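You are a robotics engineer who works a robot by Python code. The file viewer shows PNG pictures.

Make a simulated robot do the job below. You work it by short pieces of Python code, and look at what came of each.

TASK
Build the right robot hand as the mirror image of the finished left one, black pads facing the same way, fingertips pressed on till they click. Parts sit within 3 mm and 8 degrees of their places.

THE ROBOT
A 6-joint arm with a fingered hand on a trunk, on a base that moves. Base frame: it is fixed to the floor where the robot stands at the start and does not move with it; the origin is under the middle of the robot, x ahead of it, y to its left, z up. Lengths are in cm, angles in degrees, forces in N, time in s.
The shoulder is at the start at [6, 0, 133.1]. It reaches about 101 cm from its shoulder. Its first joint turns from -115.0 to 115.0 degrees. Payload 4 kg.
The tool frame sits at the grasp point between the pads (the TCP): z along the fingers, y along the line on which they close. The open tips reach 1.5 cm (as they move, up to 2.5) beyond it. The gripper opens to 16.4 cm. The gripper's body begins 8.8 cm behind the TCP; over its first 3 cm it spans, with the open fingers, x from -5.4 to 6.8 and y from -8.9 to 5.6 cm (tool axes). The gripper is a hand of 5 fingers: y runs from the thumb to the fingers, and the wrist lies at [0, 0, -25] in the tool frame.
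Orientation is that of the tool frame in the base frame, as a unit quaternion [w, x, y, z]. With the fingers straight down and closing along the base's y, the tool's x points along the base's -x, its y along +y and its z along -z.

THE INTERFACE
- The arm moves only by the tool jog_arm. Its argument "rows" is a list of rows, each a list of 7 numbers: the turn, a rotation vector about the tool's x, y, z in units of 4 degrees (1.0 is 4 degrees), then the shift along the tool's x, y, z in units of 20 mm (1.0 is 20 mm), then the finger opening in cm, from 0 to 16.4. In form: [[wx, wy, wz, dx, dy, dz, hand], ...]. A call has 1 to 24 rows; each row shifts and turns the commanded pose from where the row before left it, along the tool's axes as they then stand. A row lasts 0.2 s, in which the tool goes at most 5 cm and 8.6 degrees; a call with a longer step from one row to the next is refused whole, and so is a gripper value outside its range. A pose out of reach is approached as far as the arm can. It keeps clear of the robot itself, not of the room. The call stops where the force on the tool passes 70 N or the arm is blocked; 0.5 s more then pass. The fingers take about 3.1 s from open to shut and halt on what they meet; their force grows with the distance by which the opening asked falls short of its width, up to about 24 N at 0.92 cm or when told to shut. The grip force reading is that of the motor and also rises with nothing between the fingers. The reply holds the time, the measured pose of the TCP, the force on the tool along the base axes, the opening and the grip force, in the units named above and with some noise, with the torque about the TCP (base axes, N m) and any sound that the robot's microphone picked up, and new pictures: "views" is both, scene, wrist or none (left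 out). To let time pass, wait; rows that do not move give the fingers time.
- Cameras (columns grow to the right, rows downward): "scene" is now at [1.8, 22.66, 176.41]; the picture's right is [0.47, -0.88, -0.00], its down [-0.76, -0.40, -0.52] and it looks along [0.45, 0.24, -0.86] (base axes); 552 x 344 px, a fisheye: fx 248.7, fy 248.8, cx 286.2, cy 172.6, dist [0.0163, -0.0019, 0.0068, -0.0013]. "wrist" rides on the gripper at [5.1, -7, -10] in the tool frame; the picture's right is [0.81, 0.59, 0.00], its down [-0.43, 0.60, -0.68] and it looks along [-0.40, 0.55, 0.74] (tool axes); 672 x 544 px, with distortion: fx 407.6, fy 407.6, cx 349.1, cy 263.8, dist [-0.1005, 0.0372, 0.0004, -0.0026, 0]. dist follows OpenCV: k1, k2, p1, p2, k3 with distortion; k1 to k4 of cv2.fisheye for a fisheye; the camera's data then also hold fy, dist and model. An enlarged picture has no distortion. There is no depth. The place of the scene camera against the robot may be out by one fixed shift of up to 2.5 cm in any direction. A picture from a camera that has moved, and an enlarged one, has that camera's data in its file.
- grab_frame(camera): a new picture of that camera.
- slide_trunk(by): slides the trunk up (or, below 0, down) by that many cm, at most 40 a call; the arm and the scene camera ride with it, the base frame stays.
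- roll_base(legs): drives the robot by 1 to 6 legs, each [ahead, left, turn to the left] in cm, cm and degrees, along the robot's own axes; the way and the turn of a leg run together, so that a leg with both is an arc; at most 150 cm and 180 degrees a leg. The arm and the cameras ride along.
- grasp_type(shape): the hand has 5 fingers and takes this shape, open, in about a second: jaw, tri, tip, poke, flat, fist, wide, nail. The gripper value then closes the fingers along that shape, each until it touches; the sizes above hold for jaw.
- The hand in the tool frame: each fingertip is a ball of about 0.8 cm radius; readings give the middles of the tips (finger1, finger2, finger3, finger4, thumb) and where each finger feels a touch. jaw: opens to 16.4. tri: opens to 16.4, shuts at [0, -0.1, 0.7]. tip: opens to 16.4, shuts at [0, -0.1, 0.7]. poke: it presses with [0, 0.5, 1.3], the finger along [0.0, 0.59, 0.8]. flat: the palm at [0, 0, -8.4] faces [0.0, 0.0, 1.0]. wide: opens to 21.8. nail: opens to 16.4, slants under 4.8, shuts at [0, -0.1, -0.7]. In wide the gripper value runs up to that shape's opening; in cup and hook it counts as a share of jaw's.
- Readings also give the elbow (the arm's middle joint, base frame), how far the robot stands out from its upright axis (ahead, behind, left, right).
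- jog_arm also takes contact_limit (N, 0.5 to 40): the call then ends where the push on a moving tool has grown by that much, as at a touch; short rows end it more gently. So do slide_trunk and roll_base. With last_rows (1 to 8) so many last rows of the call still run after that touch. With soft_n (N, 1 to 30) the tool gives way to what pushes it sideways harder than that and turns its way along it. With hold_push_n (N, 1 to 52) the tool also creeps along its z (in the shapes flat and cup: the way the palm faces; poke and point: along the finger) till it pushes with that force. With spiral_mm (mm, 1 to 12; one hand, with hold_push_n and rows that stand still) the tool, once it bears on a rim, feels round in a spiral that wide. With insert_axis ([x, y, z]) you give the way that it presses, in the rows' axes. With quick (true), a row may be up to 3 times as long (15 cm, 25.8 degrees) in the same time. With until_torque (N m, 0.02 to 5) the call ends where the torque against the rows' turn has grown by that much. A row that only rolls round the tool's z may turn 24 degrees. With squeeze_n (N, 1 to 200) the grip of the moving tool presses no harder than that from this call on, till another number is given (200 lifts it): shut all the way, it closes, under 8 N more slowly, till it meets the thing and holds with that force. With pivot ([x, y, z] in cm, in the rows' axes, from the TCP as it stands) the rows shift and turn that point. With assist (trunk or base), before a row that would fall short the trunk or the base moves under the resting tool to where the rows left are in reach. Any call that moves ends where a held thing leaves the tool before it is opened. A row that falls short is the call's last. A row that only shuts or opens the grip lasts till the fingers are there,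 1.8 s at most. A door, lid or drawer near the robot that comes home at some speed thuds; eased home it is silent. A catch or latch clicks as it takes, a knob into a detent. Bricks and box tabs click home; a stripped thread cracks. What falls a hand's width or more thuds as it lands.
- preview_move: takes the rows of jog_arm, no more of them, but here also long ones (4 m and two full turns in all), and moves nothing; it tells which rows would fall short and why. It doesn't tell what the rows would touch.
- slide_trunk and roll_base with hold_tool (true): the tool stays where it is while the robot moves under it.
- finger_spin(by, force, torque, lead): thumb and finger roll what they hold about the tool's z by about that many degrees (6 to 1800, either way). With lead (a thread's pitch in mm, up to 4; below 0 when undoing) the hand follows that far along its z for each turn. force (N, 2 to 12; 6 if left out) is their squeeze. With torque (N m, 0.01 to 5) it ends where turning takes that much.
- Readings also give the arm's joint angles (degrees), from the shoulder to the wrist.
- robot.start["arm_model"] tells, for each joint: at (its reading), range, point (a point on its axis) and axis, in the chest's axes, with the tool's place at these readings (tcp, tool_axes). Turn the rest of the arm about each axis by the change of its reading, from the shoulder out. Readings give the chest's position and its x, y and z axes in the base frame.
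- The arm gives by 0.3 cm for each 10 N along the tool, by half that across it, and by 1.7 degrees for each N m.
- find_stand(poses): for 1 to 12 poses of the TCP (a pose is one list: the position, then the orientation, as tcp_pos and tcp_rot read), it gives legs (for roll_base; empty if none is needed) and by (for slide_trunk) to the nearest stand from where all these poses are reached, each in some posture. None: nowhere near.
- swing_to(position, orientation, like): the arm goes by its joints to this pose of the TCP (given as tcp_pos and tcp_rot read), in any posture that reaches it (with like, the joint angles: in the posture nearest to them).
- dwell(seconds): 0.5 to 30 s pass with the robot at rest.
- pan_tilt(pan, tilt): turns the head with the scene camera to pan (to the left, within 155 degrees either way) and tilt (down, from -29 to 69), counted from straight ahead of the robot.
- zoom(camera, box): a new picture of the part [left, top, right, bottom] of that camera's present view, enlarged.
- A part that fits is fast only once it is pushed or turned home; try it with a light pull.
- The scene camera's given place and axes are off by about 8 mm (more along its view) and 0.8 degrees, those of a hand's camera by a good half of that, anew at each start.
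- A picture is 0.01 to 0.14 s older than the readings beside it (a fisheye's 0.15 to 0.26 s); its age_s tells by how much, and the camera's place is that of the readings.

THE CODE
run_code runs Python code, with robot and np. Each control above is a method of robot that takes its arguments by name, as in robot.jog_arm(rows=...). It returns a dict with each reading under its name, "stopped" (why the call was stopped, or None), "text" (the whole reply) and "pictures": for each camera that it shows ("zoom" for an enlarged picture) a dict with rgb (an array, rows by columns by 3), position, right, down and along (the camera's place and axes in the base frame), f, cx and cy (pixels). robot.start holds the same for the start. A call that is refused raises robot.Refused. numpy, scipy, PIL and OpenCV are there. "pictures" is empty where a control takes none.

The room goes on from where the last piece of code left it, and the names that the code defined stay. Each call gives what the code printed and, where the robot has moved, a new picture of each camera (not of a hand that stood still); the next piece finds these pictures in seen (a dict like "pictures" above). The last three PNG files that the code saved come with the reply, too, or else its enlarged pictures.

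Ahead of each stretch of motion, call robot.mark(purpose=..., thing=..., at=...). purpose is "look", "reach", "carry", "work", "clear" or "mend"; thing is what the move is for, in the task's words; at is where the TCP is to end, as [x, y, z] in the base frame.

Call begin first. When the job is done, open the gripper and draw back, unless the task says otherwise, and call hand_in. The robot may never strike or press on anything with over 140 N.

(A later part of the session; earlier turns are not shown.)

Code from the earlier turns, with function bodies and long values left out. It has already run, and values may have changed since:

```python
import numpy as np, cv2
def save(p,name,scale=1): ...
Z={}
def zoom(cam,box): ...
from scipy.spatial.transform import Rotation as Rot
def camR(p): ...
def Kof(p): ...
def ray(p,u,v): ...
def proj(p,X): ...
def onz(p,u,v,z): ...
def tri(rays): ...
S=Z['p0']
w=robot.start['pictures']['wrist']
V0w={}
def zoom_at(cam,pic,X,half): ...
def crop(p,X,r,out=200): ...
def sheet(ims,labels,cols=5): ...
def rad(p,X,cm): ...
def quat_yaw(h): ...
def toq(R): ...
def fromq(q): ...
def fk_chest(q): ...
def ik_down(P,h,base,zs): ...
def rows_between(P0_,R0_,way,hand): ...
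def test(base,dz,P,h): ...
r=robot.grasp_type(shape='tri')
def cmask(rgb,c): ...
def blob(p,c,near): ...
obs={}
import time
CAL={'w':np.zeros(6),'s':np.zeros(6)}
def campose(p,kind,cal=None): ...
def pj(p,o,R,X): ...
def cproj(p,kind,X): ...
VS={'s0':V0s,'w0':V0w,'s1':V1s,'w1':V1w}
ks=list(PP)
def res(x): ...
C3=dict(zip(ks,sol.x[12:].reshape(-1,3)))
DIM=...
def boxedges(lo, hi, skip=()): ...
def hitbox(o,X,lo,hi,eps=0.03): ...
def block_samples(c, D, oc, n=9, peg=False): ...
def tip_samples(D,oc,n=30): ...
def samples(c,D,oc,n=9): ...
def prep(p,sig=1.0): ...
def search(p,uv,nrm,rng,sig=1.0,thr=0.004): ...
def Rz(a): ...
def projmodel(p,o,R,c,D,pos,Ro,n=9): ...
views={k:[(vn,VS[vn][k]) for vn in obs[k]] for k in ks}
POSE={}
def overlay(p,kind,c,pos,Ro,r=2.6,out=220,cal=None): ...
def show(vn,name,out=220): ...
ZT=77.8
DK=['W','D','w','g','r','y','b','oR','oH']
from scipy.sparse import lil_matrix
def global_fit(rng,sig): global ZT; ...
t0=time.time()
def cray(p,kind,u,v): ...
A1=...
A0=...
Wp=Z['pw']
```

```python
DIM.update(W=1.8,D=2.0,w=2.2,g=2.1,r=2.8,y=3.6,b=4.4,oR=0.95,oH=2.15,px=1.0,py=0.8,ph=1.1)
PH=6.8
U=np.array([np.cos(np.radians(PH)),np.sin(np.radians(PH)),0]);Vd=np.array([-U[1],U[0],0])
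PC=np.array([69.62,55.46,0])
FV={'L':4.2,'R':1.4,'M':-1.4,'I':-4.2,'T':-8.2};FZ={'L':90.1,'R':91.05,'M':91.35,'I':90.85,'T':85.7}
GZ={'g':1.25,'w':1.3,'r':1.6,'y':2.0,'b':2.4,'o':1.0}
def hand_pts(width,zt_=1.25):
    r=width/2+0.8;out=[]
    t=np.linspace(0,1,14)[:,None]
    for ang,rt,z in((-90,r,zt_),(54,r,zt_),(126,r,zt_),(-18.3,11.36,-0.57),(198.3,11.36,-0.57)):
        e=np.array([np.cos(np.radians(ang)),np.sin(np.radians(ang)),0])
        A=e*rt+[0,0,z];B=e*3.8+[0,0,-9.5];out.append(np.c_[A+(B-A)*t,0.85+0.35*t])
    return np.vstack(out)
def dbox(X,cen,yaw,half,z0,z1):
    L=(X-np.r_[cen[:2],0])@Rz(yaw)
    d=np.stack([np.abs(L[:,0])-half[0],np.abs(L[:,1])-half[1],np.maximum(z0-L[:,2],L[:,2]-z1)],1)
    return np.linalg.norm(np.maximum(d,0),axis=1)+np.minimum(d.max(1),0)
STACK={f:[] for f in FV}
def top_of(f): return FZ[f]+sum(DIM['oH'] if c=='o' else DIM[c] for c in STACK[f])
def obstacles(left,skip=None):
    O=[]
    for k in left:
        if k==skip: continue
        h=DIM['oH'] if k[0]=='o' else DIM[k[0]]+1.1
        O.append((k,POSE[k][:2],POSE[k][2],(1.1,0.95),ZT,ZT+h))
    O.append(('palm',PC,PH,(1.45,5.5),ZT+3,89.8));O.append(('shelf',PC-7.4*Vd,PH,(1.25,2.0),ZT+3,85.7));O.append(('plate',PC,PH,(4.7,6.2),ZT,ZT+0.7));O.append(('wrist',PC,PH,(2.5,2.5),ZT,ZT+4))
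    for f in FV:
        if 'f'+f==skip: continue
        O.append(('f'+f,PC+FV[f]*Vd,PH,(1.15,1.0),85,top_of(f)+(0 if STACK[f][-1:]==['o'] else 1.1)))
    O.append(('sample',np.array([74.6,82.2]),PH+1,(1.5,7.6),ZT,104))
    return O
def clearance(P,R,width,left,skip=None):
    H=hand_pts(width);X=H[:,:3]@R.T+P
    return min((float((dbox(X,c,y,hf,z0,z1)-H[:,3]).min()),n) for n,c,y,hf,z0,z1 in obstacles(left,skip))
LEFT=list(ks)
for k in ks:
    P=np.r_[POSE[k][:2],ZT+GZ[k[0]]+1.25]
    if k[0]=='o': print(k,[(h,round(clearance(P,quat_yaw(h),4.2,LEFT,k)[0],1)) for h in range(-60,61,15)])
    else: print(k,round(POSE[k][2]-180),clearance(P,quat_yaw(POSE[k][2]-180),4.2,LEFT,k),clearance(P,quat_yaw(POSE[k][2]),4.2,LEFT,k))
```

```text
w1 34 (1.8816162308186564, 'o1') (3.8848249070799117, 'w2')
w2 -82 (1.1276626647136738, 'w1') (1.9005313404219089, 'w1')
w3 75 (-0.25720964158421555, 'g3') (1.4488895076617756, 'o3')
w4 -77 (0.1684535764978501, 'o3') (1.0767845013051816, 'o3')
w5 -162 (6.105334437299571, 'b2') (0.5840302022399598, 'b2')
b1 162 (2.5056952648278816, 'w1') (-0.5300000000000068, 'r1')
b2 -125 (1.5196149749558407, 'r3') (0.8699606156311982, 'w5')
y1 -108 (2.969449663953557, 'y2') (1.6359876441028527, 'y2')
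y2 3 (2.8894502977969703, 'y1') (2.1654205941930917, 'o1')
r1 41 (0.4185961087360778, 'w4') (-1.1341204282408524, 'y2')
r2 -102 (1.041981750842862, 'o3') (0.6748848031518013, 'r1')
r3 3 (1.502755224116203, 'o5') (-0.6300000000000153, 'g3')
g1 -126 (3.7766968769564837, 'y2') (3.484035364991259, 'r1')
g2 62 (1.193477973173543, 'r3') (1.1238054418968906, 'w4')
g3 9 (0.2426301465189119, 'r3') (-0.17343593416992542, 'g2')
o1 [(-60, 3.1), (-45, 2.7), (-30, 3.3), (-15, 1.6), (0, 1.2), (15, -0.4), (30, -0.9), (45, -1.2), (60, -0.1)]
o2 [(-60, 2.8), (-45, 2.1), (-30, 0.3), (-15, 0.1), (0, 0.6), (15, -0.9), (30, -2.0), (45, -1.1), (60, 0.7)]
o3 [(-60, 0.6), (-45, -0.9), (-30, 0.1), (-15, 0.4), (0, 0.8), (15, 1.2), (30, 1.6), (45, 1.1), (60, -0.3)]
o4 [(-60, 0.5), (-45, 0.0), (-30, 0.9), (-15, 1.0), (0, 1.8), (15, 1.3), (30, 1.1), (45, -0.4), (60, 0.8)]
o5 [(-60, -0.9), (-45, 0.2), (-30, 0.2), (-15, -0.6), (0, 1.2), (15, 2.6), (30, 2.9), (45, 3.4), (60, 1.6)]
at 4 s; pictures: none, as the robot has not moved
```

```python
LOG=[]
class St: pass
st=St();st.P=np.array([77.83,17.40,110.53]);st.R=fromq(r['tcp_rot']);st.w=16.4;st.h=90.1;st.last=r
def heading(R): return float(np.degrees(np.arctan2(R[1,1],R[0,1])))
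def brief(r):
    P=np.array(r['tcp_pos']);R=fromq(r['tcp_rot'])
    e=np.degrees(Rot.from_matrix(R@st.R.T).as_rotvec())
    ex=[l for l in r['text'].split('\n') if l.split(':')[0] not in ('t','tcp_pos','tcp_rot','contact_force','torque','width','grasp_force','shape','fingertips','joint angles','elbow','trunk travel left (down, up)','robot x, y, heading','stands out','chest position','chest axes','head pan, tilt')]
    print('t',r['t'],'pos',P,'err',P-st.P,'rot err',e,'F',r['contact_force'],'w',r['width'],'gf',r['grasp_force'],'stop',r['stopped'],ex)
def jog(way,hand,quiet=False,**kw):
    rows=rows_between(st.P,st.R,way,hand)
    r=robot.jog_arm(rows=rows,**kw);LOG.append(r);st.last=r
    st.P=np.array(way[-1][0],float);st.R=way[-1][1];st.w=rows[-1][6]
    if not quiet: brief(r)
    return r
def rounded(pts,rad=4.0,n=30):
    pts=[np.array(p,float) for p in pts];out=[pts[0]]
    for i in range(1,len(pts)-1):
        a,b,c=pts[i-1],pts[i],pts[i+1];la=np.linalg.norm(a-b);lc=np.linalg.norm(c-b)
        rr=rad[i-1] if hasattr(rad,'__len__') else rad
        p0=b+(a-b)/la*min(rr,la*(0.75 if i==1 else 0.5));p2=b+(c-b)/lc*min(rr,lc*(0.75 if i==len(pts)-2 else 0.5))
        for t in np.linspace(0,1,n): out.append((1-t)**2*p0+2*t*(1-t)*b+t*t*p2)
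    out.append(pts[-1]);out=np.array(out)
    s_=np.r_[0,np.cumsum(np.linalg.norm(np.diff(out,axis=0),axis=1))];u=np.linspace(0,s_[-1],600)
    return np.stack([np.interp(u,s_,out[:,i]) for i in range(3)],1),u
def plan(pts,h1,rad=4.0,turn=(0.0,0.0),vmax=4.4,nmin=4,Rend=None):
    # pts: key points after the present one; the heading goes from st.h to h1 between turn[0] cm after the start and turn[1] cm before the end
    X,u=rounded([st.P]+list(pts),rad);L=u[-1]
    f=np.clip((u-turn[0])/max(1e-6,L-turn[0]-turn[1]),0,1)
    hs=st.h+(h1-st.h)*f
    E0=Rot.from_matrix(st.R@quat_yaw(st.h).T).as_rotvec();E1=np.zeros(3) if Rend is None else Rot.from_matrix(Rend@quat_yaw(h1).T).as_rotvec()
    cost=np.r_[0,np.cumsum(np.maximum(np.diff(u)/vmax,np.abs(np.diff(hs))/8.3))];C=cost[-1]
    N=max(nmin,int(np.ceil(C+2.2)))
    prof=np.minimum(1,np.minimum(np.arange(N)+0.9,N-np.arange(N)-0.3)/2.6);prof=np.cumsum(prof)/prof.sum()*C
    while np.diff(np.r_[0,prof]).max()>1.0:
        N+=1;prof=np.minimum(1,np.minimum(np.arange(N)+0.9,N-np.arange(N)-0.3)/2.6);prof=np.cumsum(prof)/prof.sum()*C
    way=[]
    for c in prof:
        ff=np.interp(c,cost,f)
        way.append((np.array([np.interp(c,cost,X[:,i]) for i in range(3)]),Rot.from_rotvec(E0*(1-ff)+E1*ff).as_matrix()@quat_yaw(np.interp(c,cost,hs))))
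    return way
def go(way,h1,hand,**kw):
    hand=[hand]*len(way) if not hasattr(hand,'__len__') else hand
    if len(way)>24:
        jog(way[:-12],hand[:-12],**kw);way=way[-12:];hand=hand[-12:]
    r=jog(way,hand,**kw);st.h=h1;return r
def check(way,width,skip=None):
    c=[clearance(P,R,width,LEFT,skip) for P,R in way];return min(c)
k='g2';h=POSE[k][2]-180
hov=np.r_[POSE[k][:2],ZT+7.0]
way=plan([hov+[0,0,5],hov],h,rad=5,turn=(0,3),nmin=12)
print(len(way),check(way,4.2),robot.preview_move(rows=rows_between(st.P,st.R,way,4.2))['text'][:80])
robot.mark(purpose='reach',thing='green segment for the thumb',at=hov.tolist())
r=go(way,h,4.2)
print(r['fingertips'],r['joint angles'])
```

```text
12 (2.086796696360898, 'g2') every row is in reach
fingertips at the last pose, as now bent (base frame): [[5
t 7.3 pos [61.9  23.45 85.03] err [-0.23 -0.04  0.11] rot err [ 0.08  0.33 -0.02] F [1.0, -0.3, 0.7] w 4.23 gf 0.1 stop None ["joints allow a turn about the tool's z of: [260.0, -80.0]"]
[[10.98, -3.58, -0.82], [1.58, 2.28, 0.64], [-1.6, 2.35, 0.56], [-10.99, -3.6, -0.81], [-0.02, -2.92, 0.67]] [24.5, 54.1, 0.0, 135.6, 0.1, -9.5, -86.6]
at 7 s; pictures: scene, wrist
```

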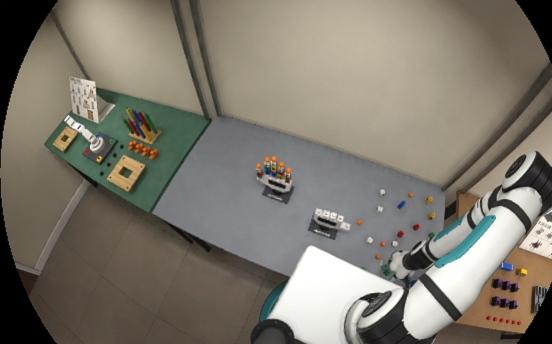

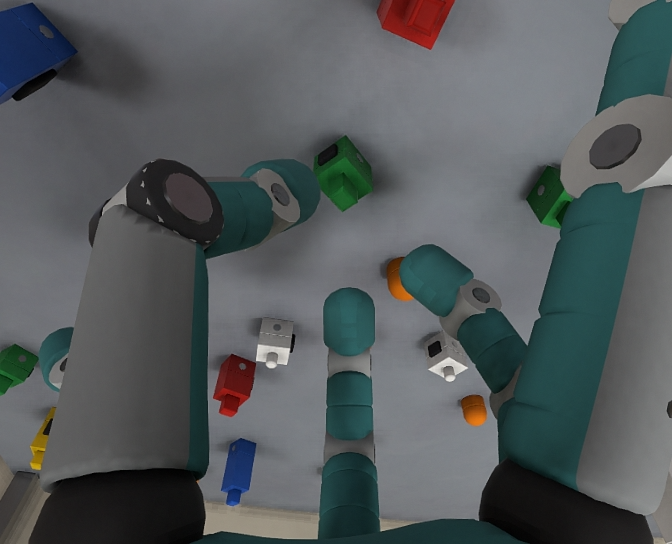

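```python
w2=seen['wrist']
CAMT=np.array([5.1,-7,-10.])
R0=fromq(robot.start['tcp_rot']);CAMR=quat_yaw(90).T@camR(robot.start['pictures']['wrist'])
def tool_from_pic(p):
    R=camR(p)@CAMR.T;return np.array(p['position'])-R@CAMT,R
for nm,p,rr in (('w0',w,robot.start),('w2',w2,r)):
    Rt=fromq(rr['tcp_rot']);print(nm,Rt.T@(p['position']-np.array(rr['tcp_pos'])),np.round(Rt.T@camR(p),4).tolist())
print(tool_from_pic(w2)[0],st.P)
def wzoom(X,cm=2.6,pic=None):
    pic=pic or robot.grab_frame(camera='wrist')['pictures']['wrist']
    u,v=cproj(pic,'w',X)[0];d=(np.array(X)-pic['position'])@pic['along']
    hy=max(45.4,cm*407.6/d);hx=hy*672/544
    u=min(max(u,hx),672-hx);v=min(max(v,hy),544-hy)
    return zoom('wrist',[u-hx,v-hy,u+hx,v+hy])
V2w={}
for k in ('g2','w4','r2','b1','o2','g1','r3'):
    V2w[k]=wzoom(np.r_[POSE[k][:2],ZT+1.5],pic=w2)
save(sheet([overlay(V2w[k],'w',k[0],np.r_[POSE[k][:2],ZT],Rz(POSE[k][2]),out=330,r=3) for k in V2w],list(V2w),4),'a.png')
Z['f2']=zoom('wrist',[200,120,520,380]);save(Z['f2'],'b.png',1.5)
```

```text
w0 [ 5.12 -7.09 -9.97] [[0.8111, -0.4299, -0.3967], [0.585, 0.5964, 0.5496], [0.0003, -0.6778, 0.7352]]
w2 [ 5.14 -7.1  -9.99] [[0.8092, -0.4311, -0.3991], [0.5875, 0.5946, 0.5489], [0.0006, -0.6786, 0.7345]]
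[61.85 23.37 85.04] [62.13 23.49 84.92]
at 7 s; pictures: a.png, b.png
```

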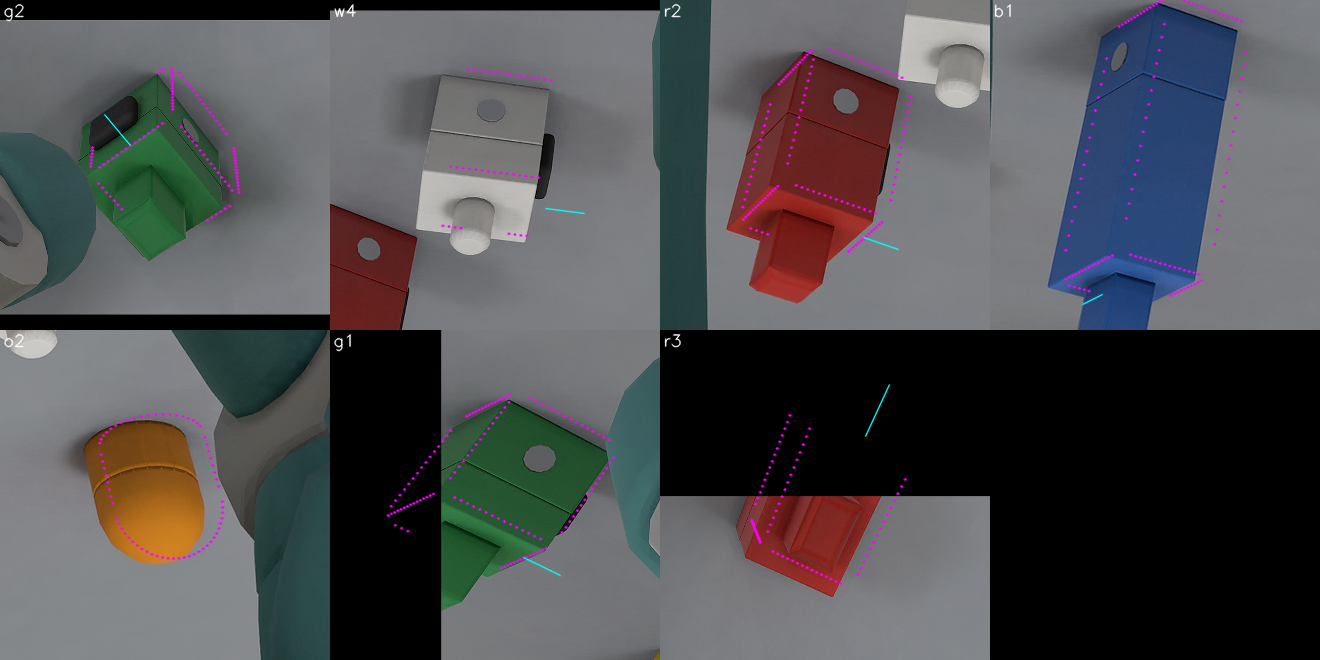

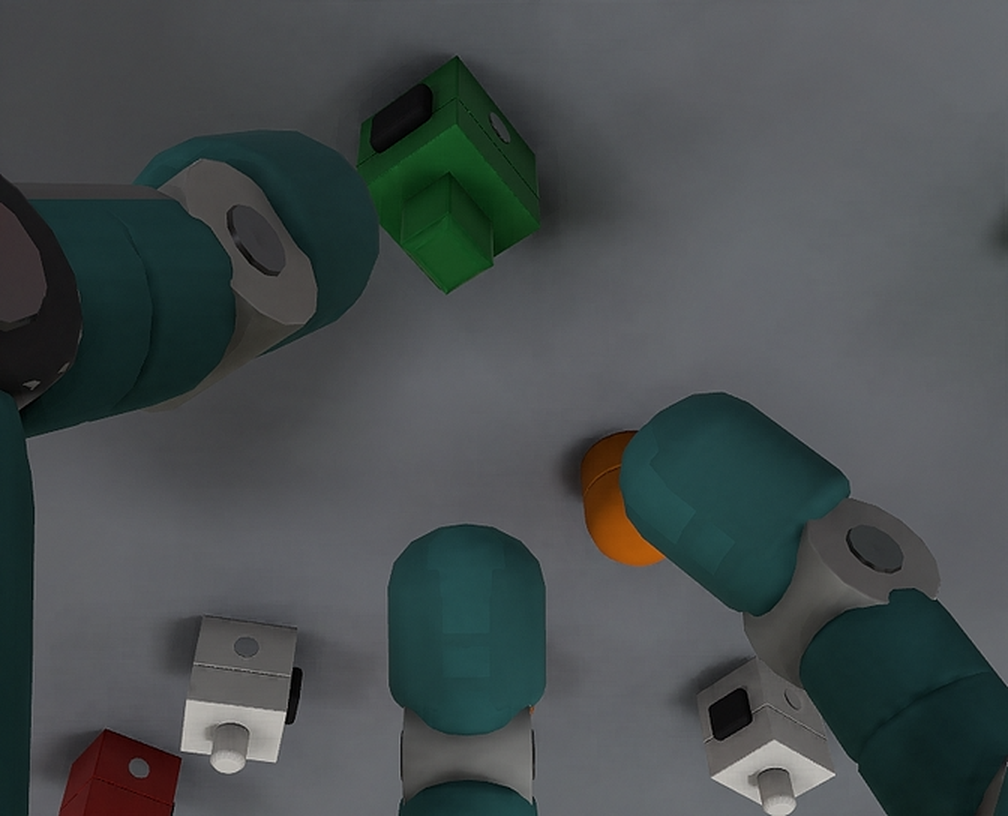

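```python
CAMT=np.array([5.13,-7.09,-9.98])
_Ra=[fromq(rr['tcp_rot']).T@camR(p) for p,rr in((w,robot.start),(w2,r))]
CAMR=Rot.from_matrix(np.array(_Ra)).mean().as_matrix()
OBS=[]   # (part, view id, pic)
for k in ks:
    for vn,p in views[k]: OBS.append((k,vn,p))
for k in ('g2','w4','r2','b1','o2','g1'): OBS.append((k,'w2',V2w[k]))
VERR={}
def finger_mask(p):
    if '_fm' not in p:
        hsv=cv2.cvtColor(p['rgb'],cv2.COLOR_RGB2HSV).astype(int)
        m=((hsv[...,0]>=82)&(hsv[...,0]<=100)&(hsv[...,1]>70)).astype(np.uint8)
        m=cv2.morphologyEx(m,cv2.MORPH_OPEN,np.ones((5,5),np.uint8))
        p['_fm']=cv2.dilate(m,np.ones((13,13),np.uint8))>0
    return p['_fm']
def offfinger(p,uv):
    m=finger_mask(p);q=np.clip(np.round(uv).astype(int),0,[m.shape[1]-1,m.shape[0]-1]);return ~m[q[:,1],q[:,0]]
def viewpose(p,vn,cal,ve):
    o,R=campose(p,vn[0],cal);return o+ve[:3],Rot.from_rotvec(np.radians(ve[3:])).as_matrix()@R
from scipy.optimize._numdiff import approx_derivative,group_columns
def global_fit2(rng,sig=1.2,ztprior=None,fixdim=True):
    global ZT
    vids=sorted({vn for _,vn,_ in OBS});M=[]
    for v in vids: VERR.setdefault(v,np.zeros(6))
    for k,vn,p in OBS:
        o,R=viewpose(p,vn,CAL[vn[0]],VERR[vn]);pos=np.r_[POSE[k][:2],ZT];uv,nr,Vv=projmodel(p,o,R,k[0],DIM,pos,Rz(POSE[k][2]))
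        sc=p['f']/np.linalg.norm(o-pos)
        q,ok,g=search(p,uv,nr,max(2.5,rng*sc),sig);ok&=Vv&offfinger(p,uv)
        M.append((k,vn,p,q,nr,ok,sc))
    nv=len(vids);i0=22+6*nv
    def res(x):
        cal={'w':x[:6],'s':x[6:12]};z=x[12];D=dict(DIM);D.update(zip(DK,x[13:22]));VE=x[22:i0].reshape(-1,6);PO=x[i0:].reshape(-1,3);out=[]
        for k,vn,p,q,nr,ok,sc in M:
            o,R=viewpose(p,vn,cal[vn[0]],VE[vids.index(vn)]);a=PO[ks.index(k)]
            uv,_,_=projmodel(p,o,R,k[0],D,np.r_[a[:2],z],Rz(a[2]))
            out.append(((uv-q)*nr).sum(1)[ok]/2.5)
        out.append(np.r_[x[:3]/0.3,x[3:6]/0.4,x[6:9]/1.6,x[9:12]/0.7,(z-(ztprior or (78,5))[0])/(ztprior or (78,5))[1],(x[13:22]-[DIM[d] for d in DK])/0.1,(VE/[.04,.04,.04,.07,.07,.07]).ravel()])
        return np.concatenate(out)
    x0=np.r_[CAL['w'],CAL['s'],ZT,[DIM[d] for d in DK],np.concatenate([VERR[v] for v in vids]),np.array([POSE[k] for k in ks]).ravel()]
    nm=sum(m[5].sum() for m in M);J=lil_matrix((nm+i0,len(x0)),dtype=int);J[:nm,:22]=1;i=0
    for m in M:
        n=m[5].sum();j=i0+3*ks.index(m[0]);J[i:i+n,j:j+3]=1;j=22+6*vids.index(m[1]);J[i:i+n,j:j+6]=1;i+=n
    for j in range(i0): J[nm+j,j]=1
    gr=group_columns(J);x=x0.copy();scs=np.concatenate([np.full(m[5].sum(),m[6]) for m in M])
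    f=res(x);Jm=approx_derivative(res,x,method='2-point',abs_step=1e-4,f0=f,sparsity=(J,gr)).toarray();dx=np.zeros(len(x))
    for it in range(6):
        ff=f+Jm@dx;wgt=np.ones(len(f));wgt[:nm]=1/(1+(ff[:nm]*2.5/np.maximum(1.2,rng*scs*(1.0 if it<2 else 0.25)))**2)
        Hs=Jm.T@(Jm*wgt[:,None])+1e-6*np.eye(len(x));dx=-np.linalg.solve(Hs,Jm.T@(wgt*f))
    x=x+dx
    CAL['w']=x[:6].copy();CAL['s']=x[6:12].copy();ZT=x[12];DIM.update(zip(DK,x[13:22]))
    for v,a in zip(vids,x[22:i0].reshape(-1,6)): VERR[v]=a.copy()
    for k,a in zip(ks,x[i0:].reshape(-1,3)): POSE[k]=a.copy()
    print(rng,round(np.median(np.abs(res(x)[:nm]))*2.5,2),x[:13],x[13:22],'sd',np.sqrt(np.diag(np.linalg.inv(Hs)))[[0,1,2,3,4,5,12]])
for rng in (0.4,0.3,0.15,0.08): global_fit2(rng)
print(VERR,POSE['g2'],'shift in tool axes',CAMR@CAL['w'][:3])
save(sheet([overlay(V2w[k],'w',k[0],np.r_[POSE[k][:2],ZT],Rz(POSE[k][2]),out=330,r=3) for k in V2w],list(V2w),4),'a.png')
def tool2pix(p,Xt):
    Pt,Rt=tool_from_pic(p);return cproj(p,'w',np.atleast_2d(Xt)@Rt.T+Pt)
im=cv2.resize(Z['f2']['rgb'],None,fx=1.5,fy=1.5,interpolation=cv2.INTER_CUBIC);im=(255*(im/255.)**0.7).astype(np.uint8)
for t in np.array(r['fingertips'])[[1,2,4]]:
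    q=tool2pix(Z['f2'],t)[0]*1.5;rr=0.8*Z['f2']['f']/((t-CAMT)@CAMR[:,2])*1.5
    cv2.circle(im,(int(q[0]),int(q[1])),int(rr),(255,0,255),1,cv2.LINE_AA)
save(im,'b.png')
```

```text
0.4 0.44 [ 0.03 -0.21 -0.19  0.35 -0.53  0.47  1.98  1.18 -0.73 -0.3   0.85 -0.64 77.95] [1.78 2.   2.16 2.03 2.76 3.55 4.34 0.94 2.1 ] sd [0.13 0.22 0.23 0.05 0.07 0.07 0.3 ]
0.3 0.33 [ 0.   -0.28 -0.25  0.35 -0.53  0.5   2.03  1.19 -0.76 -0.31  0.85 -0.61 77.93] [1.78 1.99 2.17 2.05 2.76 3.55 4.36 0.94 2.14] sd [0.13 0.22 0.23 0.05 0.07 0.07 0.3 ]
0.15 0.26 [-0.03 -0.37 -0.33  0.33 -0.54  0.54  2.06  1.14 -0.85 -0.36  0.85 -0.56 77.92] [1.78 1.99 2.17 2.07 2.77 3.55 4.37 0.94 2.15] sd [0.13 0.22 0.23 0.05 0.07 0.07 0.3 ]
0.08 0.26 [-0.03 -0.38 -0.34  0.34 -0.54  0.54  2.06  1.14 -0.86 -0.36  0.86 -0.55 77.91] [1.78 1.99 2.17 2.07 2.77 3.56 4.37 0.94 2.15] sd [0.13 0.22 0.23 0.05 0.07 0.07 0.3 ]
{'s0': array([ 0.  ,  0.  ,  0.  ,  0.01, -0.01,  0.01]), 's1': array([-0.  , -0.01, -0.  , -0.02,  0.01, -0.01]), 'w0': array([ 0.01, -0.  , -0.01, -0.  , -0.01, -0.01]), 'w1': array([ 0.  , -0.01,  0.01,  0.02, -0.04, -0.01]), 'w2': array([-0.02,  0.01, -0.  , -0.  ,  0.06, -0.01])} [ 61.93  23.03 241.08] shift in tool axes [ 0.28 -0.43  0.01]
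at 7 s; pictures: a.png, b.png
```

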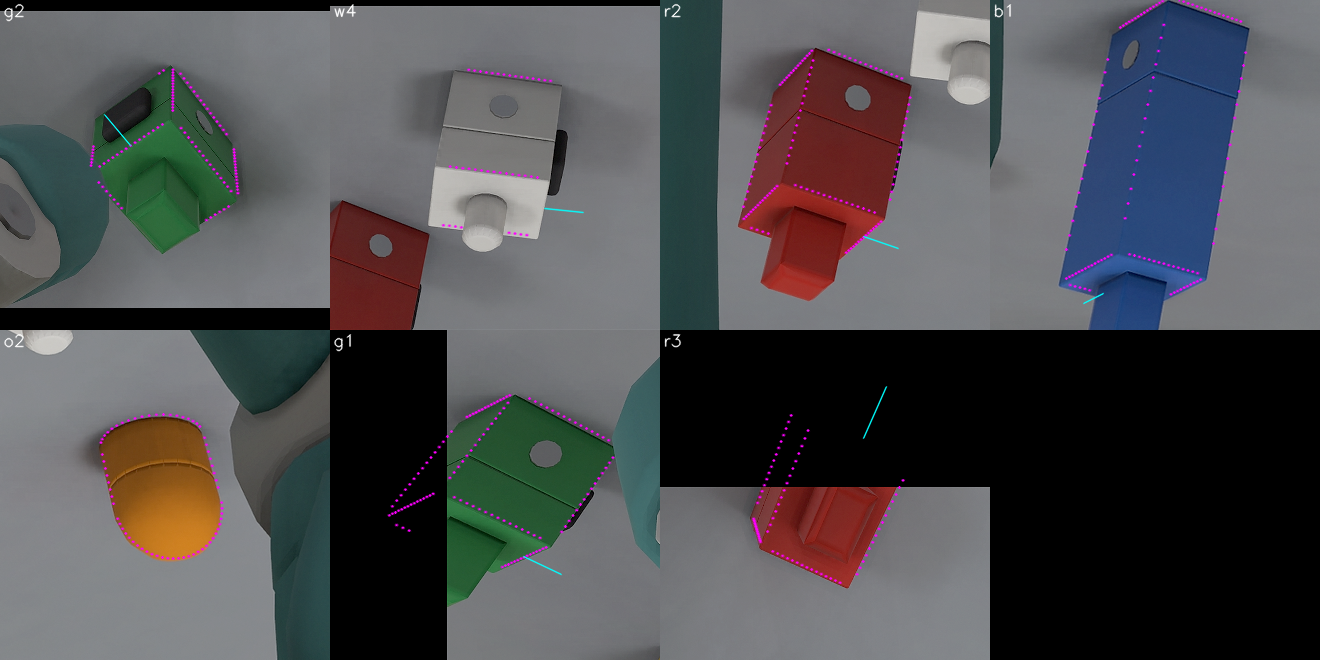

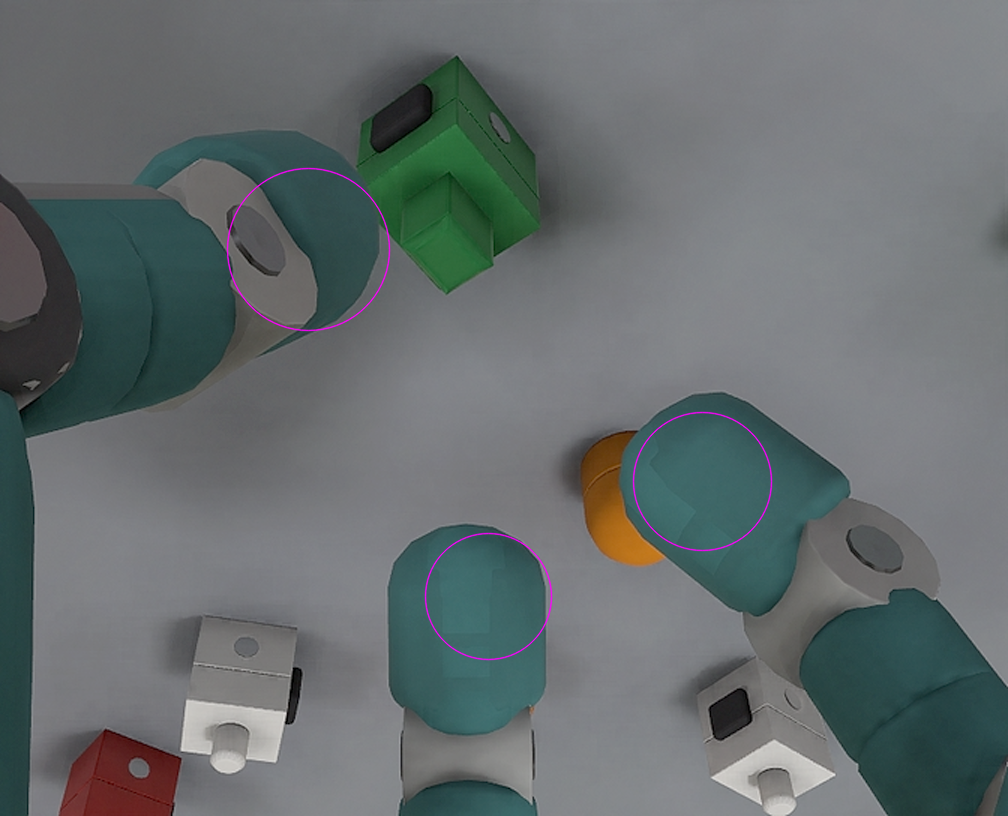

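```python
def midline(p,v):
    hsv=cv2.cvtColor(p['rgb'],cv2.COLOR_RGB2HSV).astype(int);row=hsv[v];m=(row[:,0]>=80)&(row[:,0]<=100)&(row[:,1]>70)
    c=int(p['cx']);a=c
    while m[a-1]: a-=1
    b=c
    while m[b+1]: b+=1
    return (a+b)/2,b-a+1
FC=[]
for p,v in ((Z['f2'],420),(Z['f2'],440),(w,400),(w,445),(w,500),(w2,395),(w2,480),(w2,520)):
    u,wd=midline(p,v);o,d=ray(p,u,v);dc=camR(p).T@d
    # distance: where the ray meets the finger, from its width of about 2 cm
    print(v,u,wd,np.round(dc/dc[2],4),2.0*p['f']/wd)
    FC.append(dc/dc[2]*2.0*p['f']/wd)
nf=np.array([np.cos(np.radians(36)),np.sin(np.radians(36)),0])
def fres(cal): return np.array([nf@(CAMT+CAMR@(cal[:3]+Rot.from_rotvec(np.radians(cal[3:])).as_matrix()@X)) for X in FC])
print(fres(CAL['w']),fres(np.zeros(6)))
```

```text
420 311.0 105 [-0.    0.14  1.  ] 15.76952380952381
440 311.5 104 [0.   0.17 1.  ] 15.921153846153846
400 350.0 41 [0.   0.34 1.  ] 19.882926829268293
445 349.5 40 [0.   0.45 1.  ] 20.380000000000003
500 349.0 51 [0.  0.6 1. ] 15.984313725490196
395 349.0 45 [0.   0.33 1.  ] 18.115555555555556
480 349.0 55 [0.   0.54 1.  ] 14.821818181818182
520 349.0 59 [0.   0.65 1.  ] 13.816949152542374
[-0.2  -0.19 -0.22 -0.26 -0.24 -0.25 -0.23 -0.22] [-0.    0.01  0.06  0.05  0.03  0.01  0.02  0.02]
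at 7 s; pictures: none, as the robot has not moved
```

```python
import inspect
def global_fit2(rng,sig=1.2,ztprior=None,extra=None):
    global ZT
    vids=sorted({vn for _,vn,_ in OBS});M=[]
    for v in vids: VERR.setdefault(v,np.zeros(6))
    for k,vn,p in OBS:
        o,R=viewpose(p,vn,CAL[vn[0]],VERR[vn]);pos=np.r_[POSE[k][:2],ZT];uv,nr,Vv=projmodel(p,o,R,k[0],DIM,pos,Rz(POSE[k][2]))
        sc=p['f']/np.linalg.norm(o-pos)
        q,ok,g=search(p,uv,nr,max(2.5,rng*sc),sig);ok&=Vv&offfinger(p,uv)
        M.append((k,vn,p,q,nr,ok,sc))
    nv=len(vids);i0=22+6*nv
    def res(x):
        cal={'w':x[:6],'s':x[6:12]};z=x[12];D=dict(DIM);D.update(zip(DK,x[13:22]));VE=x[22:i0].reshape(-1,6);PO=x[i0:].reshape(-1,3);out=[]
        for k,vn,p,q,nr,ok,sc in M:
            o,R=viewpose(p,vn,cal[vn[0]],VE[vids.index(vn)]);a=PO[ks.index(k)]
            uv,_,_=projmodel(p,o,R,k[0],D,np.r_[a[:2],z],Rz(a[2]))
            out.append(((uv-q)*nr).sum(1)[ok]/2.5)
        out.append(np.r_[x[:3]/0.3,x[3:6]/0.4,x[6:9]/1.6,x[9:12]/0.7,(z-(ztprior or (78,5))[0])/(ztprior or (78,5))[1],(x[13:22]-[DIM[d] for d in DK])/0.1,(VE/[.04,.04,.04,.07,.07,.07]).ravel(),fres(x[:6]).mean()/0.03])
        return np.concatenate(out)
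    x0=np.r_[CAL['w'],CAL['s'],ZT,[DIM[d] for d in DK],np.concatenate([VERR[v] for v in vids]),np.array([POSE[k] for k in ks]).ravel()]
    nm=sum(m[5].sum() for m in M);J=lil_matrix((nm+i0+1,len(x0)),dtype=int);J[:nm,:22]=1;i=0
    for m in M:
        n=m[5].sum();j=i0+3*ks.index(m[0]);J[i:i+n,j:j+3]=1;j=22+6*vids.index(m[1]);J[i:i+n,j:j+6]=1;i+=n
    for j in range(i0): J[nm+j,j]=1
    J[nm+i0,:6]=1
    gr=group_columns(J);x=x0.copy();scs=np.concatenate([np.full(m[5].sum(),m[6]) for m in M])
    f=res(x);Jm=approx_derivative(res,x,method='2-point',abs_step=1e-4,f0=f,sparsity=(J,gr)).toarray();dx=np.zeros(len(x))
    for it in range(6):
        ff=f+Jm@dx;wgt=np.ones(len(f));wgt[:nm]=1/(1+(ff[:nm]*2.5/np.maximum(1.2,rng*scs*(1.0 if it<2 else 0.25)))**2)
        Hs=Jm.T@(Jm*wgt[:,None])+1e-6*np.eye(len(x));dx=-np.linalg.solve(Hs,Jm.T@(wgt*f))
    x=x+dx
    CAL['w']=x[:6].copy();CAL['s']=x[6:12].copy();ZT=x[12];DIM.update(zip(DK,x[13:22]))
    for v,a in zip(vids,x[22:i0].reshape(-1,6)): VERR[v]=a.copy()
    for k,a in zip(ks,x[i0:].reshape(-1,3)): POSE[k]=a.copy()
    print(rng,round(np.median(np.abs(res(x)[:nm]))*2.5,2),x[:13],x[13:22],'sd',np.sqrt(np.diag(np.linalg.inv(Hs)))[[0,1,2,3,4,5,12]])
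for rng in (0.1,0.08): global_fit2(rng)
print(VERR,POSE['g2'],'shift in tool axes',CAMR@CAL['w'][:3],fres(CAL['w']))
im=cv2.resize(Z['f2']['rgb'],None,fx=1.5,fy=1.5,interpolation=cv2.INTER_CUBIC);im=(255*(im/255.)**0.7).astype(np.uint8)
for a in (54,126,-90):
    t=np.array([2.87*np.cos(np.radians(a)),2.87*np.sin(np.radians(a)),0.63])
    q=tool2pix(Z['f2'],t)[0]*1.5
    for rad_ in (0.8,1.0):
        rr=rad_*Z['f2']['f']/((t-CAMT-CAMR@CAL['w'][:3])@CAMR[:,2])*1.5
        cv2.circle(im,(int(q[0]),int(q[1])),int(rr),(255,0,255),1,cv2.LINE_AA)
save(im,'b.png')
```

```text
0.1 0.26 [ 0.2  -0.39 -0.34  0.31 -0.57  0.57  1.83  1.15 -0.97 -0.35  0.86 -0.52 77.89] [1.78 1.99 2.18 2.07 2.78 3.56 4.37 0.94 2.15] sd [0.04 0.22 0.23 0.05 0.07 0.07 0.3 ]
0.08 0.26 [ 0.2  -0.39 -0.34  0.31 -0.57  0.57  1.82  1.15 -0.96 -0.35  0.86 -0.52 77.89] [1.78 1.99 2.18 2.07 2.78 3.56 4.37 0.94 2.15] sd [0.04 0.22 0.23 0.05 0.07 0.07 0.3 ]
{'s0': array([-0.  ,  0.  , -0.  ,  0.01,  0.  ,  0.01]), 's1': array([ 0.  , -0.  ,  0.  , -0.02, -0.  , -0.01]), 'w0': array([ 0.02,  0.01, -0.01, -0.  , -0.01, -0.01]), 'w1': array([ 0.03,  0.  ,  0.02,  0.03, -0.07, -0.02]), 'w2': array([-0.04, -0.01, -0.01, -0.01,  0.08, -0.01])} [ 61.81  23.2  240.99] shift in tool axes [ 0.46 -0.3   0.01] [ 0.02  0.02 -0.   -0.05 -0.03 -0.03 -0.01 -0.01]
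at 7 s; pictures: b.png
```

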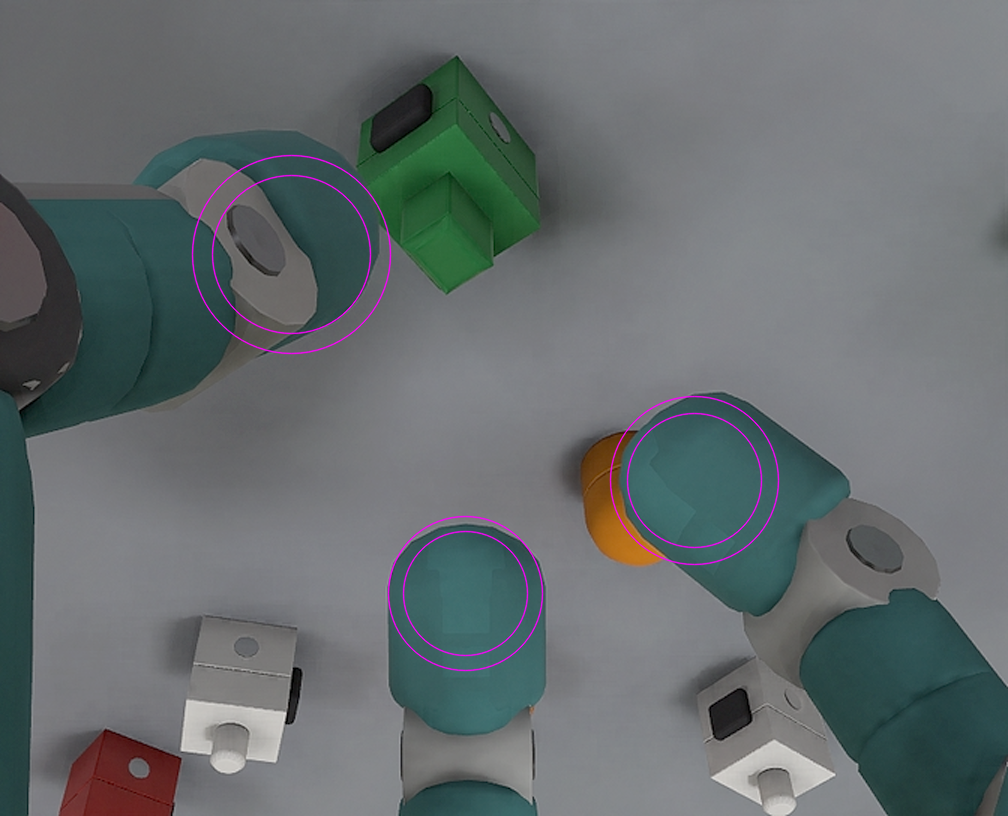

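```python
def hand_pts(width):
    r=width/2+0.8;out=[]
    t=np.linspace(0,1,9)[:,None]
    for ang,pts in ((-90,[(r,0.65),(r+3.2,-3.8),(4.2,-9.3)]),(54,[(r,0.65),(r+3.2,-3.8),(4.2,-9.3)]),(126,[(r,0.65),(r+3.2,-3.8),(4.2,-9.3)]),(-18.2,[(11.55,-0.8),(8.6,-4.9),(4.2,-9.3)]),(198.2,[(11.55,-0.8),(8.6,-4.9),(4.2,-9.3)])):
        e=np.array([np.cos(np.radians(ang)),np.sin(np.radians(ang)),0]);Q=[e*a+[0,0,b] for a,b in pts]
        out.append(np.c_[Q[0]+(Q[1]-Q[0])*t,0.92+0.2*t]);out.append(np.c_[Q[1]+(Q[2]-Q[1])*t,1.12+0*t])
    return np.vstack(out)
GZ={'g':1.25,'w':1.3,'r':1.55,'y':1.95,'b':2.4,'o':1.05}
k='g2';h=POSE[k][2]-180
tgt=np.r_[POSE[k][:2],ZT+GZ['g']+0.65]
print(tgt,h,clearance(tgt,quat_yaw(h),4.2,LEFT,k))
err=np.array(r['tcp_pos'])-st.P
robot.mark(purpose='reach',thing='green segment for the thumb',at=tgt.tolist())
c=tgt-err
way=plan([c+[0,0,2.5],c],h,rad=1.5,vmax=1.6,turn=(0,2.5))
r=go(way,h,4.2,contact_limit=6)
p=wzoom(tgt-[0,0,0.5],3.2);Z['pre']=p
save(p,'a.png',1.4)
```

```text
[61.81 23.2  79.79] 60.99379215132163 (1.3139520336966246, 'r3')
t 9.8 pos [61.83 23.21 79.64] err [-0.21 -0.03 -0.04] rot err [-0.17 -0.19 -0.07] F [0.8, 0.0, 0.1] w 4.23 gf 0.0 stop None ["joints allow a turn about the tool's z of: [260.0, -80.0]"]
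at 10 s; pictures: scene, wrist, a.png
```

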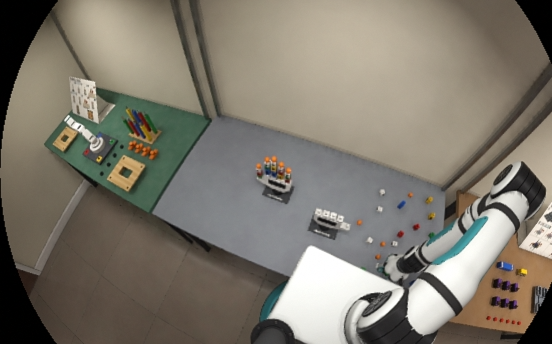

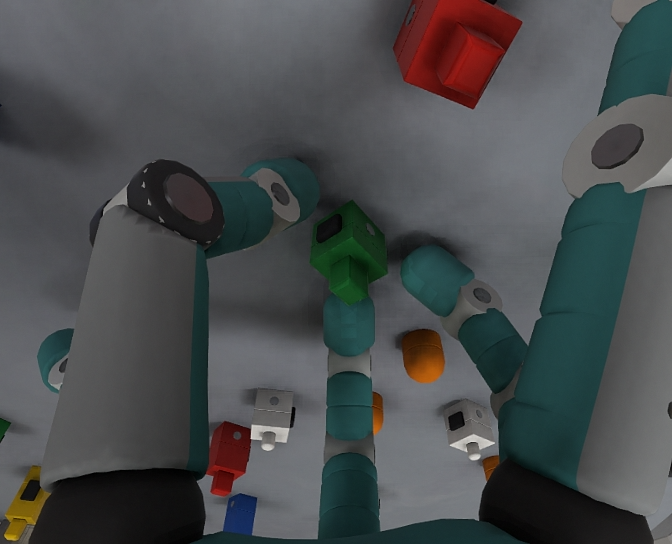

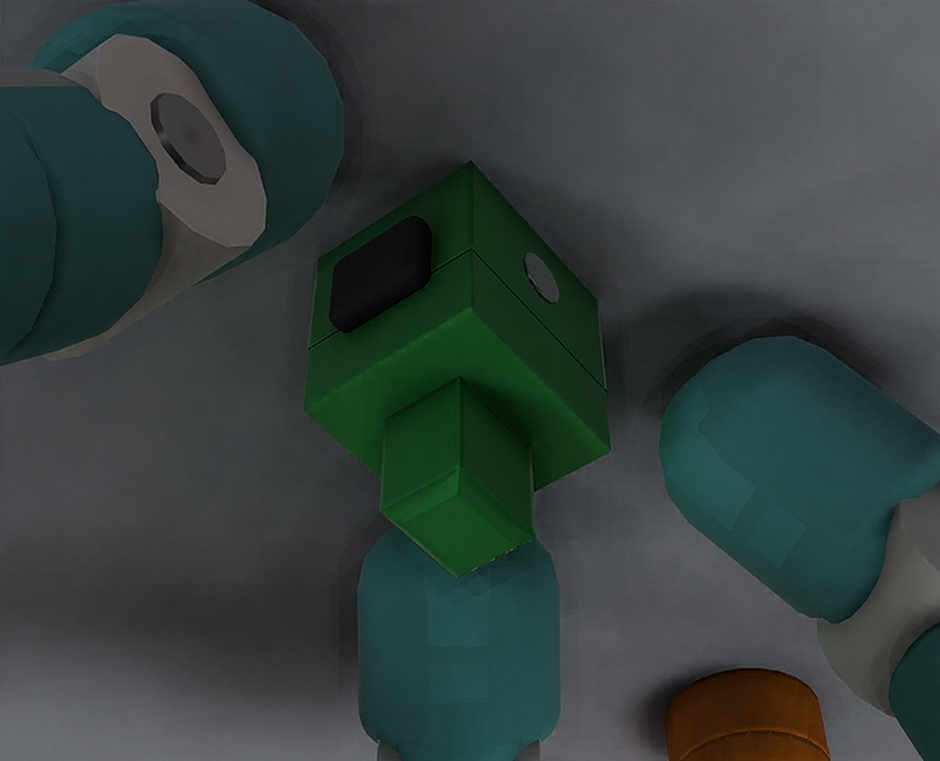

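```python
DIM.update(W=1.8,D=2.0,w=2.2,g=2.1,r=2.8,y=3.6,b=4.4,oR=0.95,oH=2.16)
def fit_generic(p,modelfn,x0,sd,rngs=(0.25,0.15,0.08,0.05),sig=1.2,cam=None,mask=None,thr=0.004,verbose=False):
    # modelfn(x,o) -> points, tangents, visible  (in the frame of cam=(o,R))
    o,R=cam;x=np.array(x0,float);sd=np.array(sd,float)
    def pr(x):
        X,T,Vv=modelfn(x,o);return pj(p,o,R,X),X,T,Vv
    for rng in rngs:
        uv,X,T,Vv=pr(x);t=pj(p,o,R,X+0.01*T)-uv;t/=np.linalg.norm(t,axis=1,keepdims=True)+1e-12;nr=np.stack([-t[:,1],t[:,0]],1)
        sc=p['f']/np.median((X-o)@R[:,2])
        q,ok,g=search(p,uv,nr,max(2.5,rng*sc),sig,thr);ok&=Vv&offfinger(p,uv)
        if mask is not None: ok&=mask(X,uv)
        f=lambda x:((pr(x)[0]-q)*nr).sum(1)[ok]
        f0=f(x);J=np.stack([(f(x+1e-4*np.eye(len(x))[i])-f0)/1e-4 for i in range(len(x))],1);dx=np.zeros(len(x))
        for it in range(8):
            ff=f0+J@dx;wg=1/(1+(ff/max(1.0,rng*sc*(0.8 if it<2 else 0.2)))**2)/2.5**2
            Hs=J.T@(J*wg[:,None])+np.diag(1/sd**2);dx=-np.linalg.solve(Hs,J.T@(wg*f0)+(x-x0)/sd**2)
        x=x+dx
    ff=f(x)
    return dict(x=x,sd=np.sqrt(np.diag(np.linalg.inv(Hs))),n=int(ok.sum()),inl=int((np.abs(ff)<1.5).sum()),med=float(np.median(np.abs(ff))),uv=pr(x)[0],ok=ok,vis=Vv,res=ff)
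def draw(p,fits,scale=1.4,extra=()):
    im=cv2.resize(p['rgb'],None,fx=scale,fy=scale,interpolation=cv2.INTER_CUBIC);im=(255*(im/255.)**0.65).astype(np.uint8)
    for F in fits:
        for q,e in zip(F['uv'][F['ok']],F['res']):
            q=(q+0.5)*scale-0.5;cv2.circle(im,(int(q[0]*16),int(q[1]*16)),20,(255,0,255) if abs(e)<1.5 else (255,255,0),-1,cv2.LINE_AA,4)
    for q in extra:
        q=(q+0.5)*scale-0.5;cv2.circle(im,(int(q[0]*16),int(q[1]*16)),18,(0,255,255),-1,cv2.LINE_AA,4)
    return im
def toolcam():
    return CAMT+CAMR@CAL['w'][:3],CAMR@Rot.from_rotvec(np.radians(CAL['w'][3:])).as_matrix()
def seg_samples(E,oc,n):
    t=np.linspace(0.1,0.9,n)[:,None];P=[];T=[];Vv=[]
    for A,B,n1,n2 in E:
        X=A+(B-A)*t;P.append(X);T.append(np.tile((B-A)/np.linalg.norm(B-A),(n,1)))
        v=oc-X;v/=np.linalg.norm(v,axis=1,keepdims=True);a=v@n1;b=v@n2
        Vv.append((np.maximum(a,b)>0.1)&~((np.abs(a)<0.05)|(np.abs(b)<0.05)))
    return np.vstack(P),np.vstack(T),np.concatenate(Vv)
def posed(fn):
    def m(pos,Ro,o):
        P,T,Vv=fn(Ro.T@(o-pos));return P@Ro.T+pos,T@Ro.T,Vv
    return m
p=Z['pre'];cam=campose(p,'w')
def m1(x,o): return posed(lambda oc:block_samples('g',DIM,oc,14))(x[:3],Rz(x[3]),o)
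F=fit_generic(p,m1,[*POSE['g2'][:2],ZT,POSE['g2'][2]],[.3,.3,.02,3],cam=cam);print(F['x'],F['sd'],F['n'],F['inl'],F['med'])
pos=F['x'][:3];Ro=Rz(F['x'][3])
def onplane(u,v,ax,val):
    o,d=cray(p,'w',u/1.4,v/1.4);o=Ro.T@(o-pos);d=Ro.T@d;return o+d*(val-o[ax])/d[ax]
print('peg base near',onplane(461,377,2,2.1),'left',onplane(385,419,2,2.1),'right',onplane(529,441,2,2.1))
print('peg near edge top',onplane(459,467,0,0.5),onplane(458,485,0,0.42),'left top',onplane(381,510,0,0.5),'far',onplane(458,578,0,-0.42))
print('seam',onplane(471,249,0,1.0),onplane(309,349,0,1.0),'pad',onplane(415,216,0,1.15),onplane(331,272,0,1.15),onplane(345,332,0,1.0),onplane(430,275,0,1.0))
save(draw(p,[F]),'a.png')
save(zoom('wrist',[315,245,385,310]),'b.png')
```

```text
[ 61.81  23.09  77.88 240.67] [0.02 0.01 0.02 0.36] 88 70 0.8858828906646455
peg base near [ 0.47 -0.39  2.1 ] left [0.48 0.4  2.1 ] right [-0.45 -0.42  2.1 ]
peg near edge top [ 0.5  -0.39  3.18] [ 0.42 -0.32  3.26] left top [0.5  0.37 3.19] far [-0.42  0.3   3.28]
seam [ 1.   -0.88  1.32] [1.   0.86 1.37] pad [ 1.15 -0.39  0.62] [1.15 0.54 0.68] [1.   0.45 1.43] [ 1.   -0.46  1.34]
at 10 s; pictures: a.png, b.png
```

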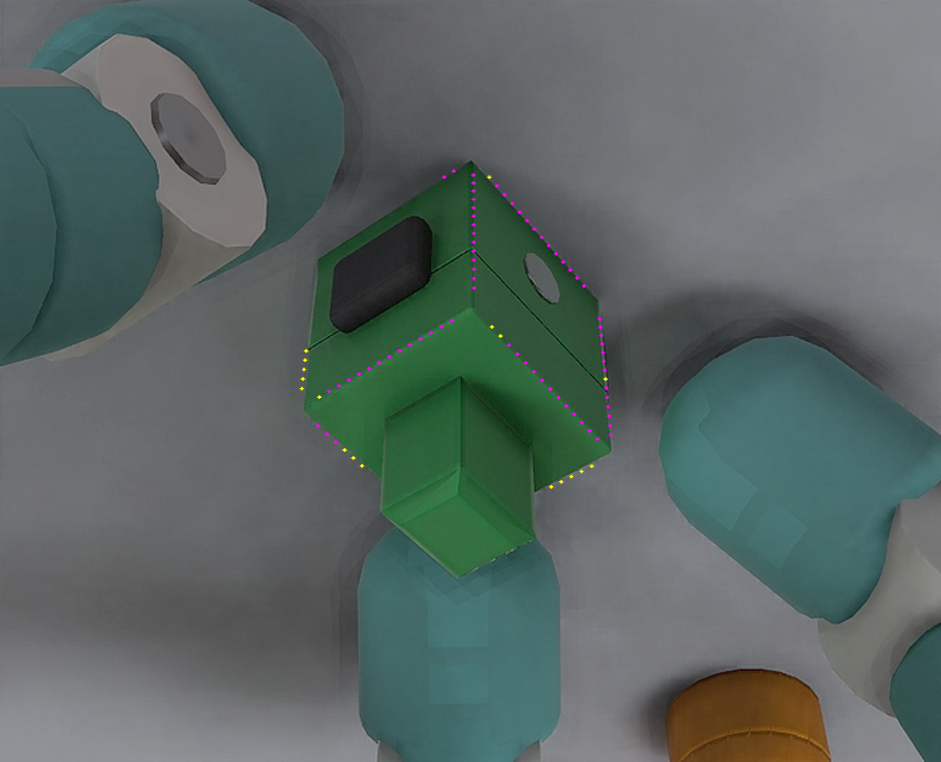

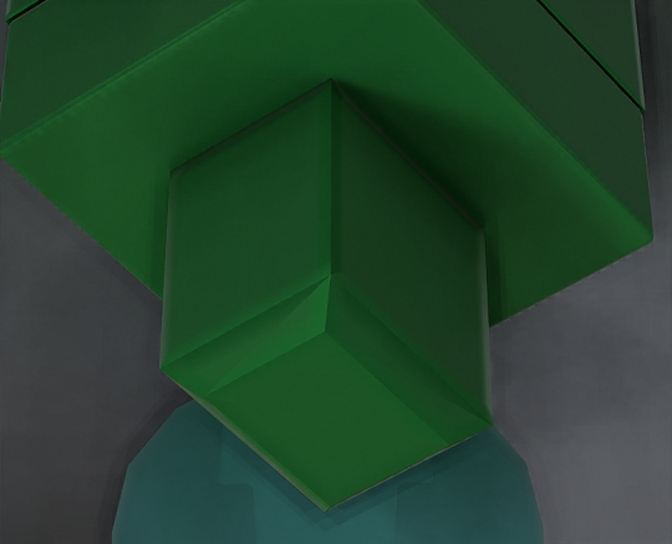

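```python
DIM.update(W=1.78,D=1.98,W2=1.75,D2=1.95,seam=1.33,px=0.95,py=0.78,ph=1.2,ch=0.1,wr=0.33,wh=0.9)
def peg_edges(D,h):
    a,b,c=D['px']/2,D['py']/2,D['ch'];E=[e for e in boxedges([-a,-b,h],[a,b,h+D['ph']-c],skip=('top','bot'))]
    return E
def block_samples2(c,D,oc,n=12,peg=True,body=True):
    h=D[c];sm=D['seam']
    E=boxedges([-D['D']/2,-D['W']/2,0],[D['D']/2,D['W']/2,sm],skip=('top',))+boxedges([-D['D2']/2,-D['W2']/2,sm],[D['D2']/2,D['W2']/2,h],skip=('bot',))
    P,T,Vv=seg_samples(E,oc,n)
    if c=='w': pr=D['wr']+0.05;plo=[-pr,-pr,h];phi=[pr,pr,h+D['wh']+0.05]
    else: plo=[-D['px']/2-.05,-D['py']/2-.05,h];phi=[D['px']/2+.05,D['py']/2+.05,h+D['ph']+.05]
    Vv&=~hitbox(oc,P,plo,phi)
    ph_=0.17*h+0.06
    Vv&=~hitbox(oc,P,[D['D']/2+0.001,-0.56,h/2-ph_],[D['D']/2+0.2,0.56,h/2+ph_])
    if not body: Vv[:]=False
    if peg:
        P2,T2,V2=peg_samples(c,D,oc,h,n);P=np.vstack([P,P2]);T=np.vstack([T,T2]);Vv=np.r_[Vv,V2]
    return P,T,Vv
def peg_samples(c,D,oc,h,n=12):
    if c=='w':
        r=D['wr'];az=np.arctan2(oc[1],oc[0]);da=np.arccos(min(1,r/np.hypot(oc[0],oc[1])))
        zz=h+np.linspace(0.12,0.8,n)[:,None]*D['wh']
        P=np.vstack([np.array([r*np.cos(az+sg*da),r*np.sin(az+sg*da),0])+zz*[0,0,1] for sg in(1,-1)]);T=np.tile([0,0,1.],(2*n,1))
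        b=az+np.linspace(-0.8,0.8,n)*da
        P=np.vstack([P,np.stack([r*np.cos(b),r*np.sin(b),h+0*b],1)]);T=np.vstack([T,np.stack([-np.sin(b),np.cos(b),0*b],1)])
        return P,T,np.ones(len(P),bool)
    a,b=D['px']/2,D['py']/2
    P,T,Vv=seg_samples(peg_edges(D,h),oc,n)
    E=[]
    for ax,sg in((0,1),(0,-1),(1,1),(1,-1)):
        n1=np.zeros(3);n1[ax]=sg;A=np.array([-a,-b,h]);B=np.array([a,b,h]);A[ax]=B[ax]=sg*(a,b)[ax];E.append((A,B,n1,n1))
    P2,T2,V2=seg_samples(E,oc,n//2)
    return np.vstack([P,P2]),np.vstack([T,T2]),np.r_[Vv,V2]
keys=['W','D','W2','D2','g','px','py']
def m2(x,o):
    D=dict(DIM);D.update(zip(keys,x[4:]));return posed(lambda oc:block_samples2('g',D,oc,14))(x[:3],Rz(x[3]),o)
F=fit_generic(p,m2,[*pos,240.7]+[DIM[q] for q in keys],[.3,.3,.02,3]+[0.1]*7,cam=cam,rngs=(0.08,0.05,0.04));print(np.round(F['x'],3).tolist(),F['sd'],F['n'],F['inl'],F['med'])
save(draw(p,[F]),'a.png')
Pt,Rt=tool_from_pic(p);print('block in tool',Rt.T@(F['x'][:3]-Pt),heading(Rt))
```

```text
[61.797, 23.098, 77.884, 240.98, 1.776, 1.964, 1.776, 1.957, 2.087, 0.981, 0.774] [0.02 0.01 0.02 0.27 0.01 0.02 0.01 0.02 0.02 0.02 0.01] 209 189 0.34434861841732506
block in tool [ 0.11 -0.05  1.94] 60.69247598281602
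at 10 s; pictures: a.png
```

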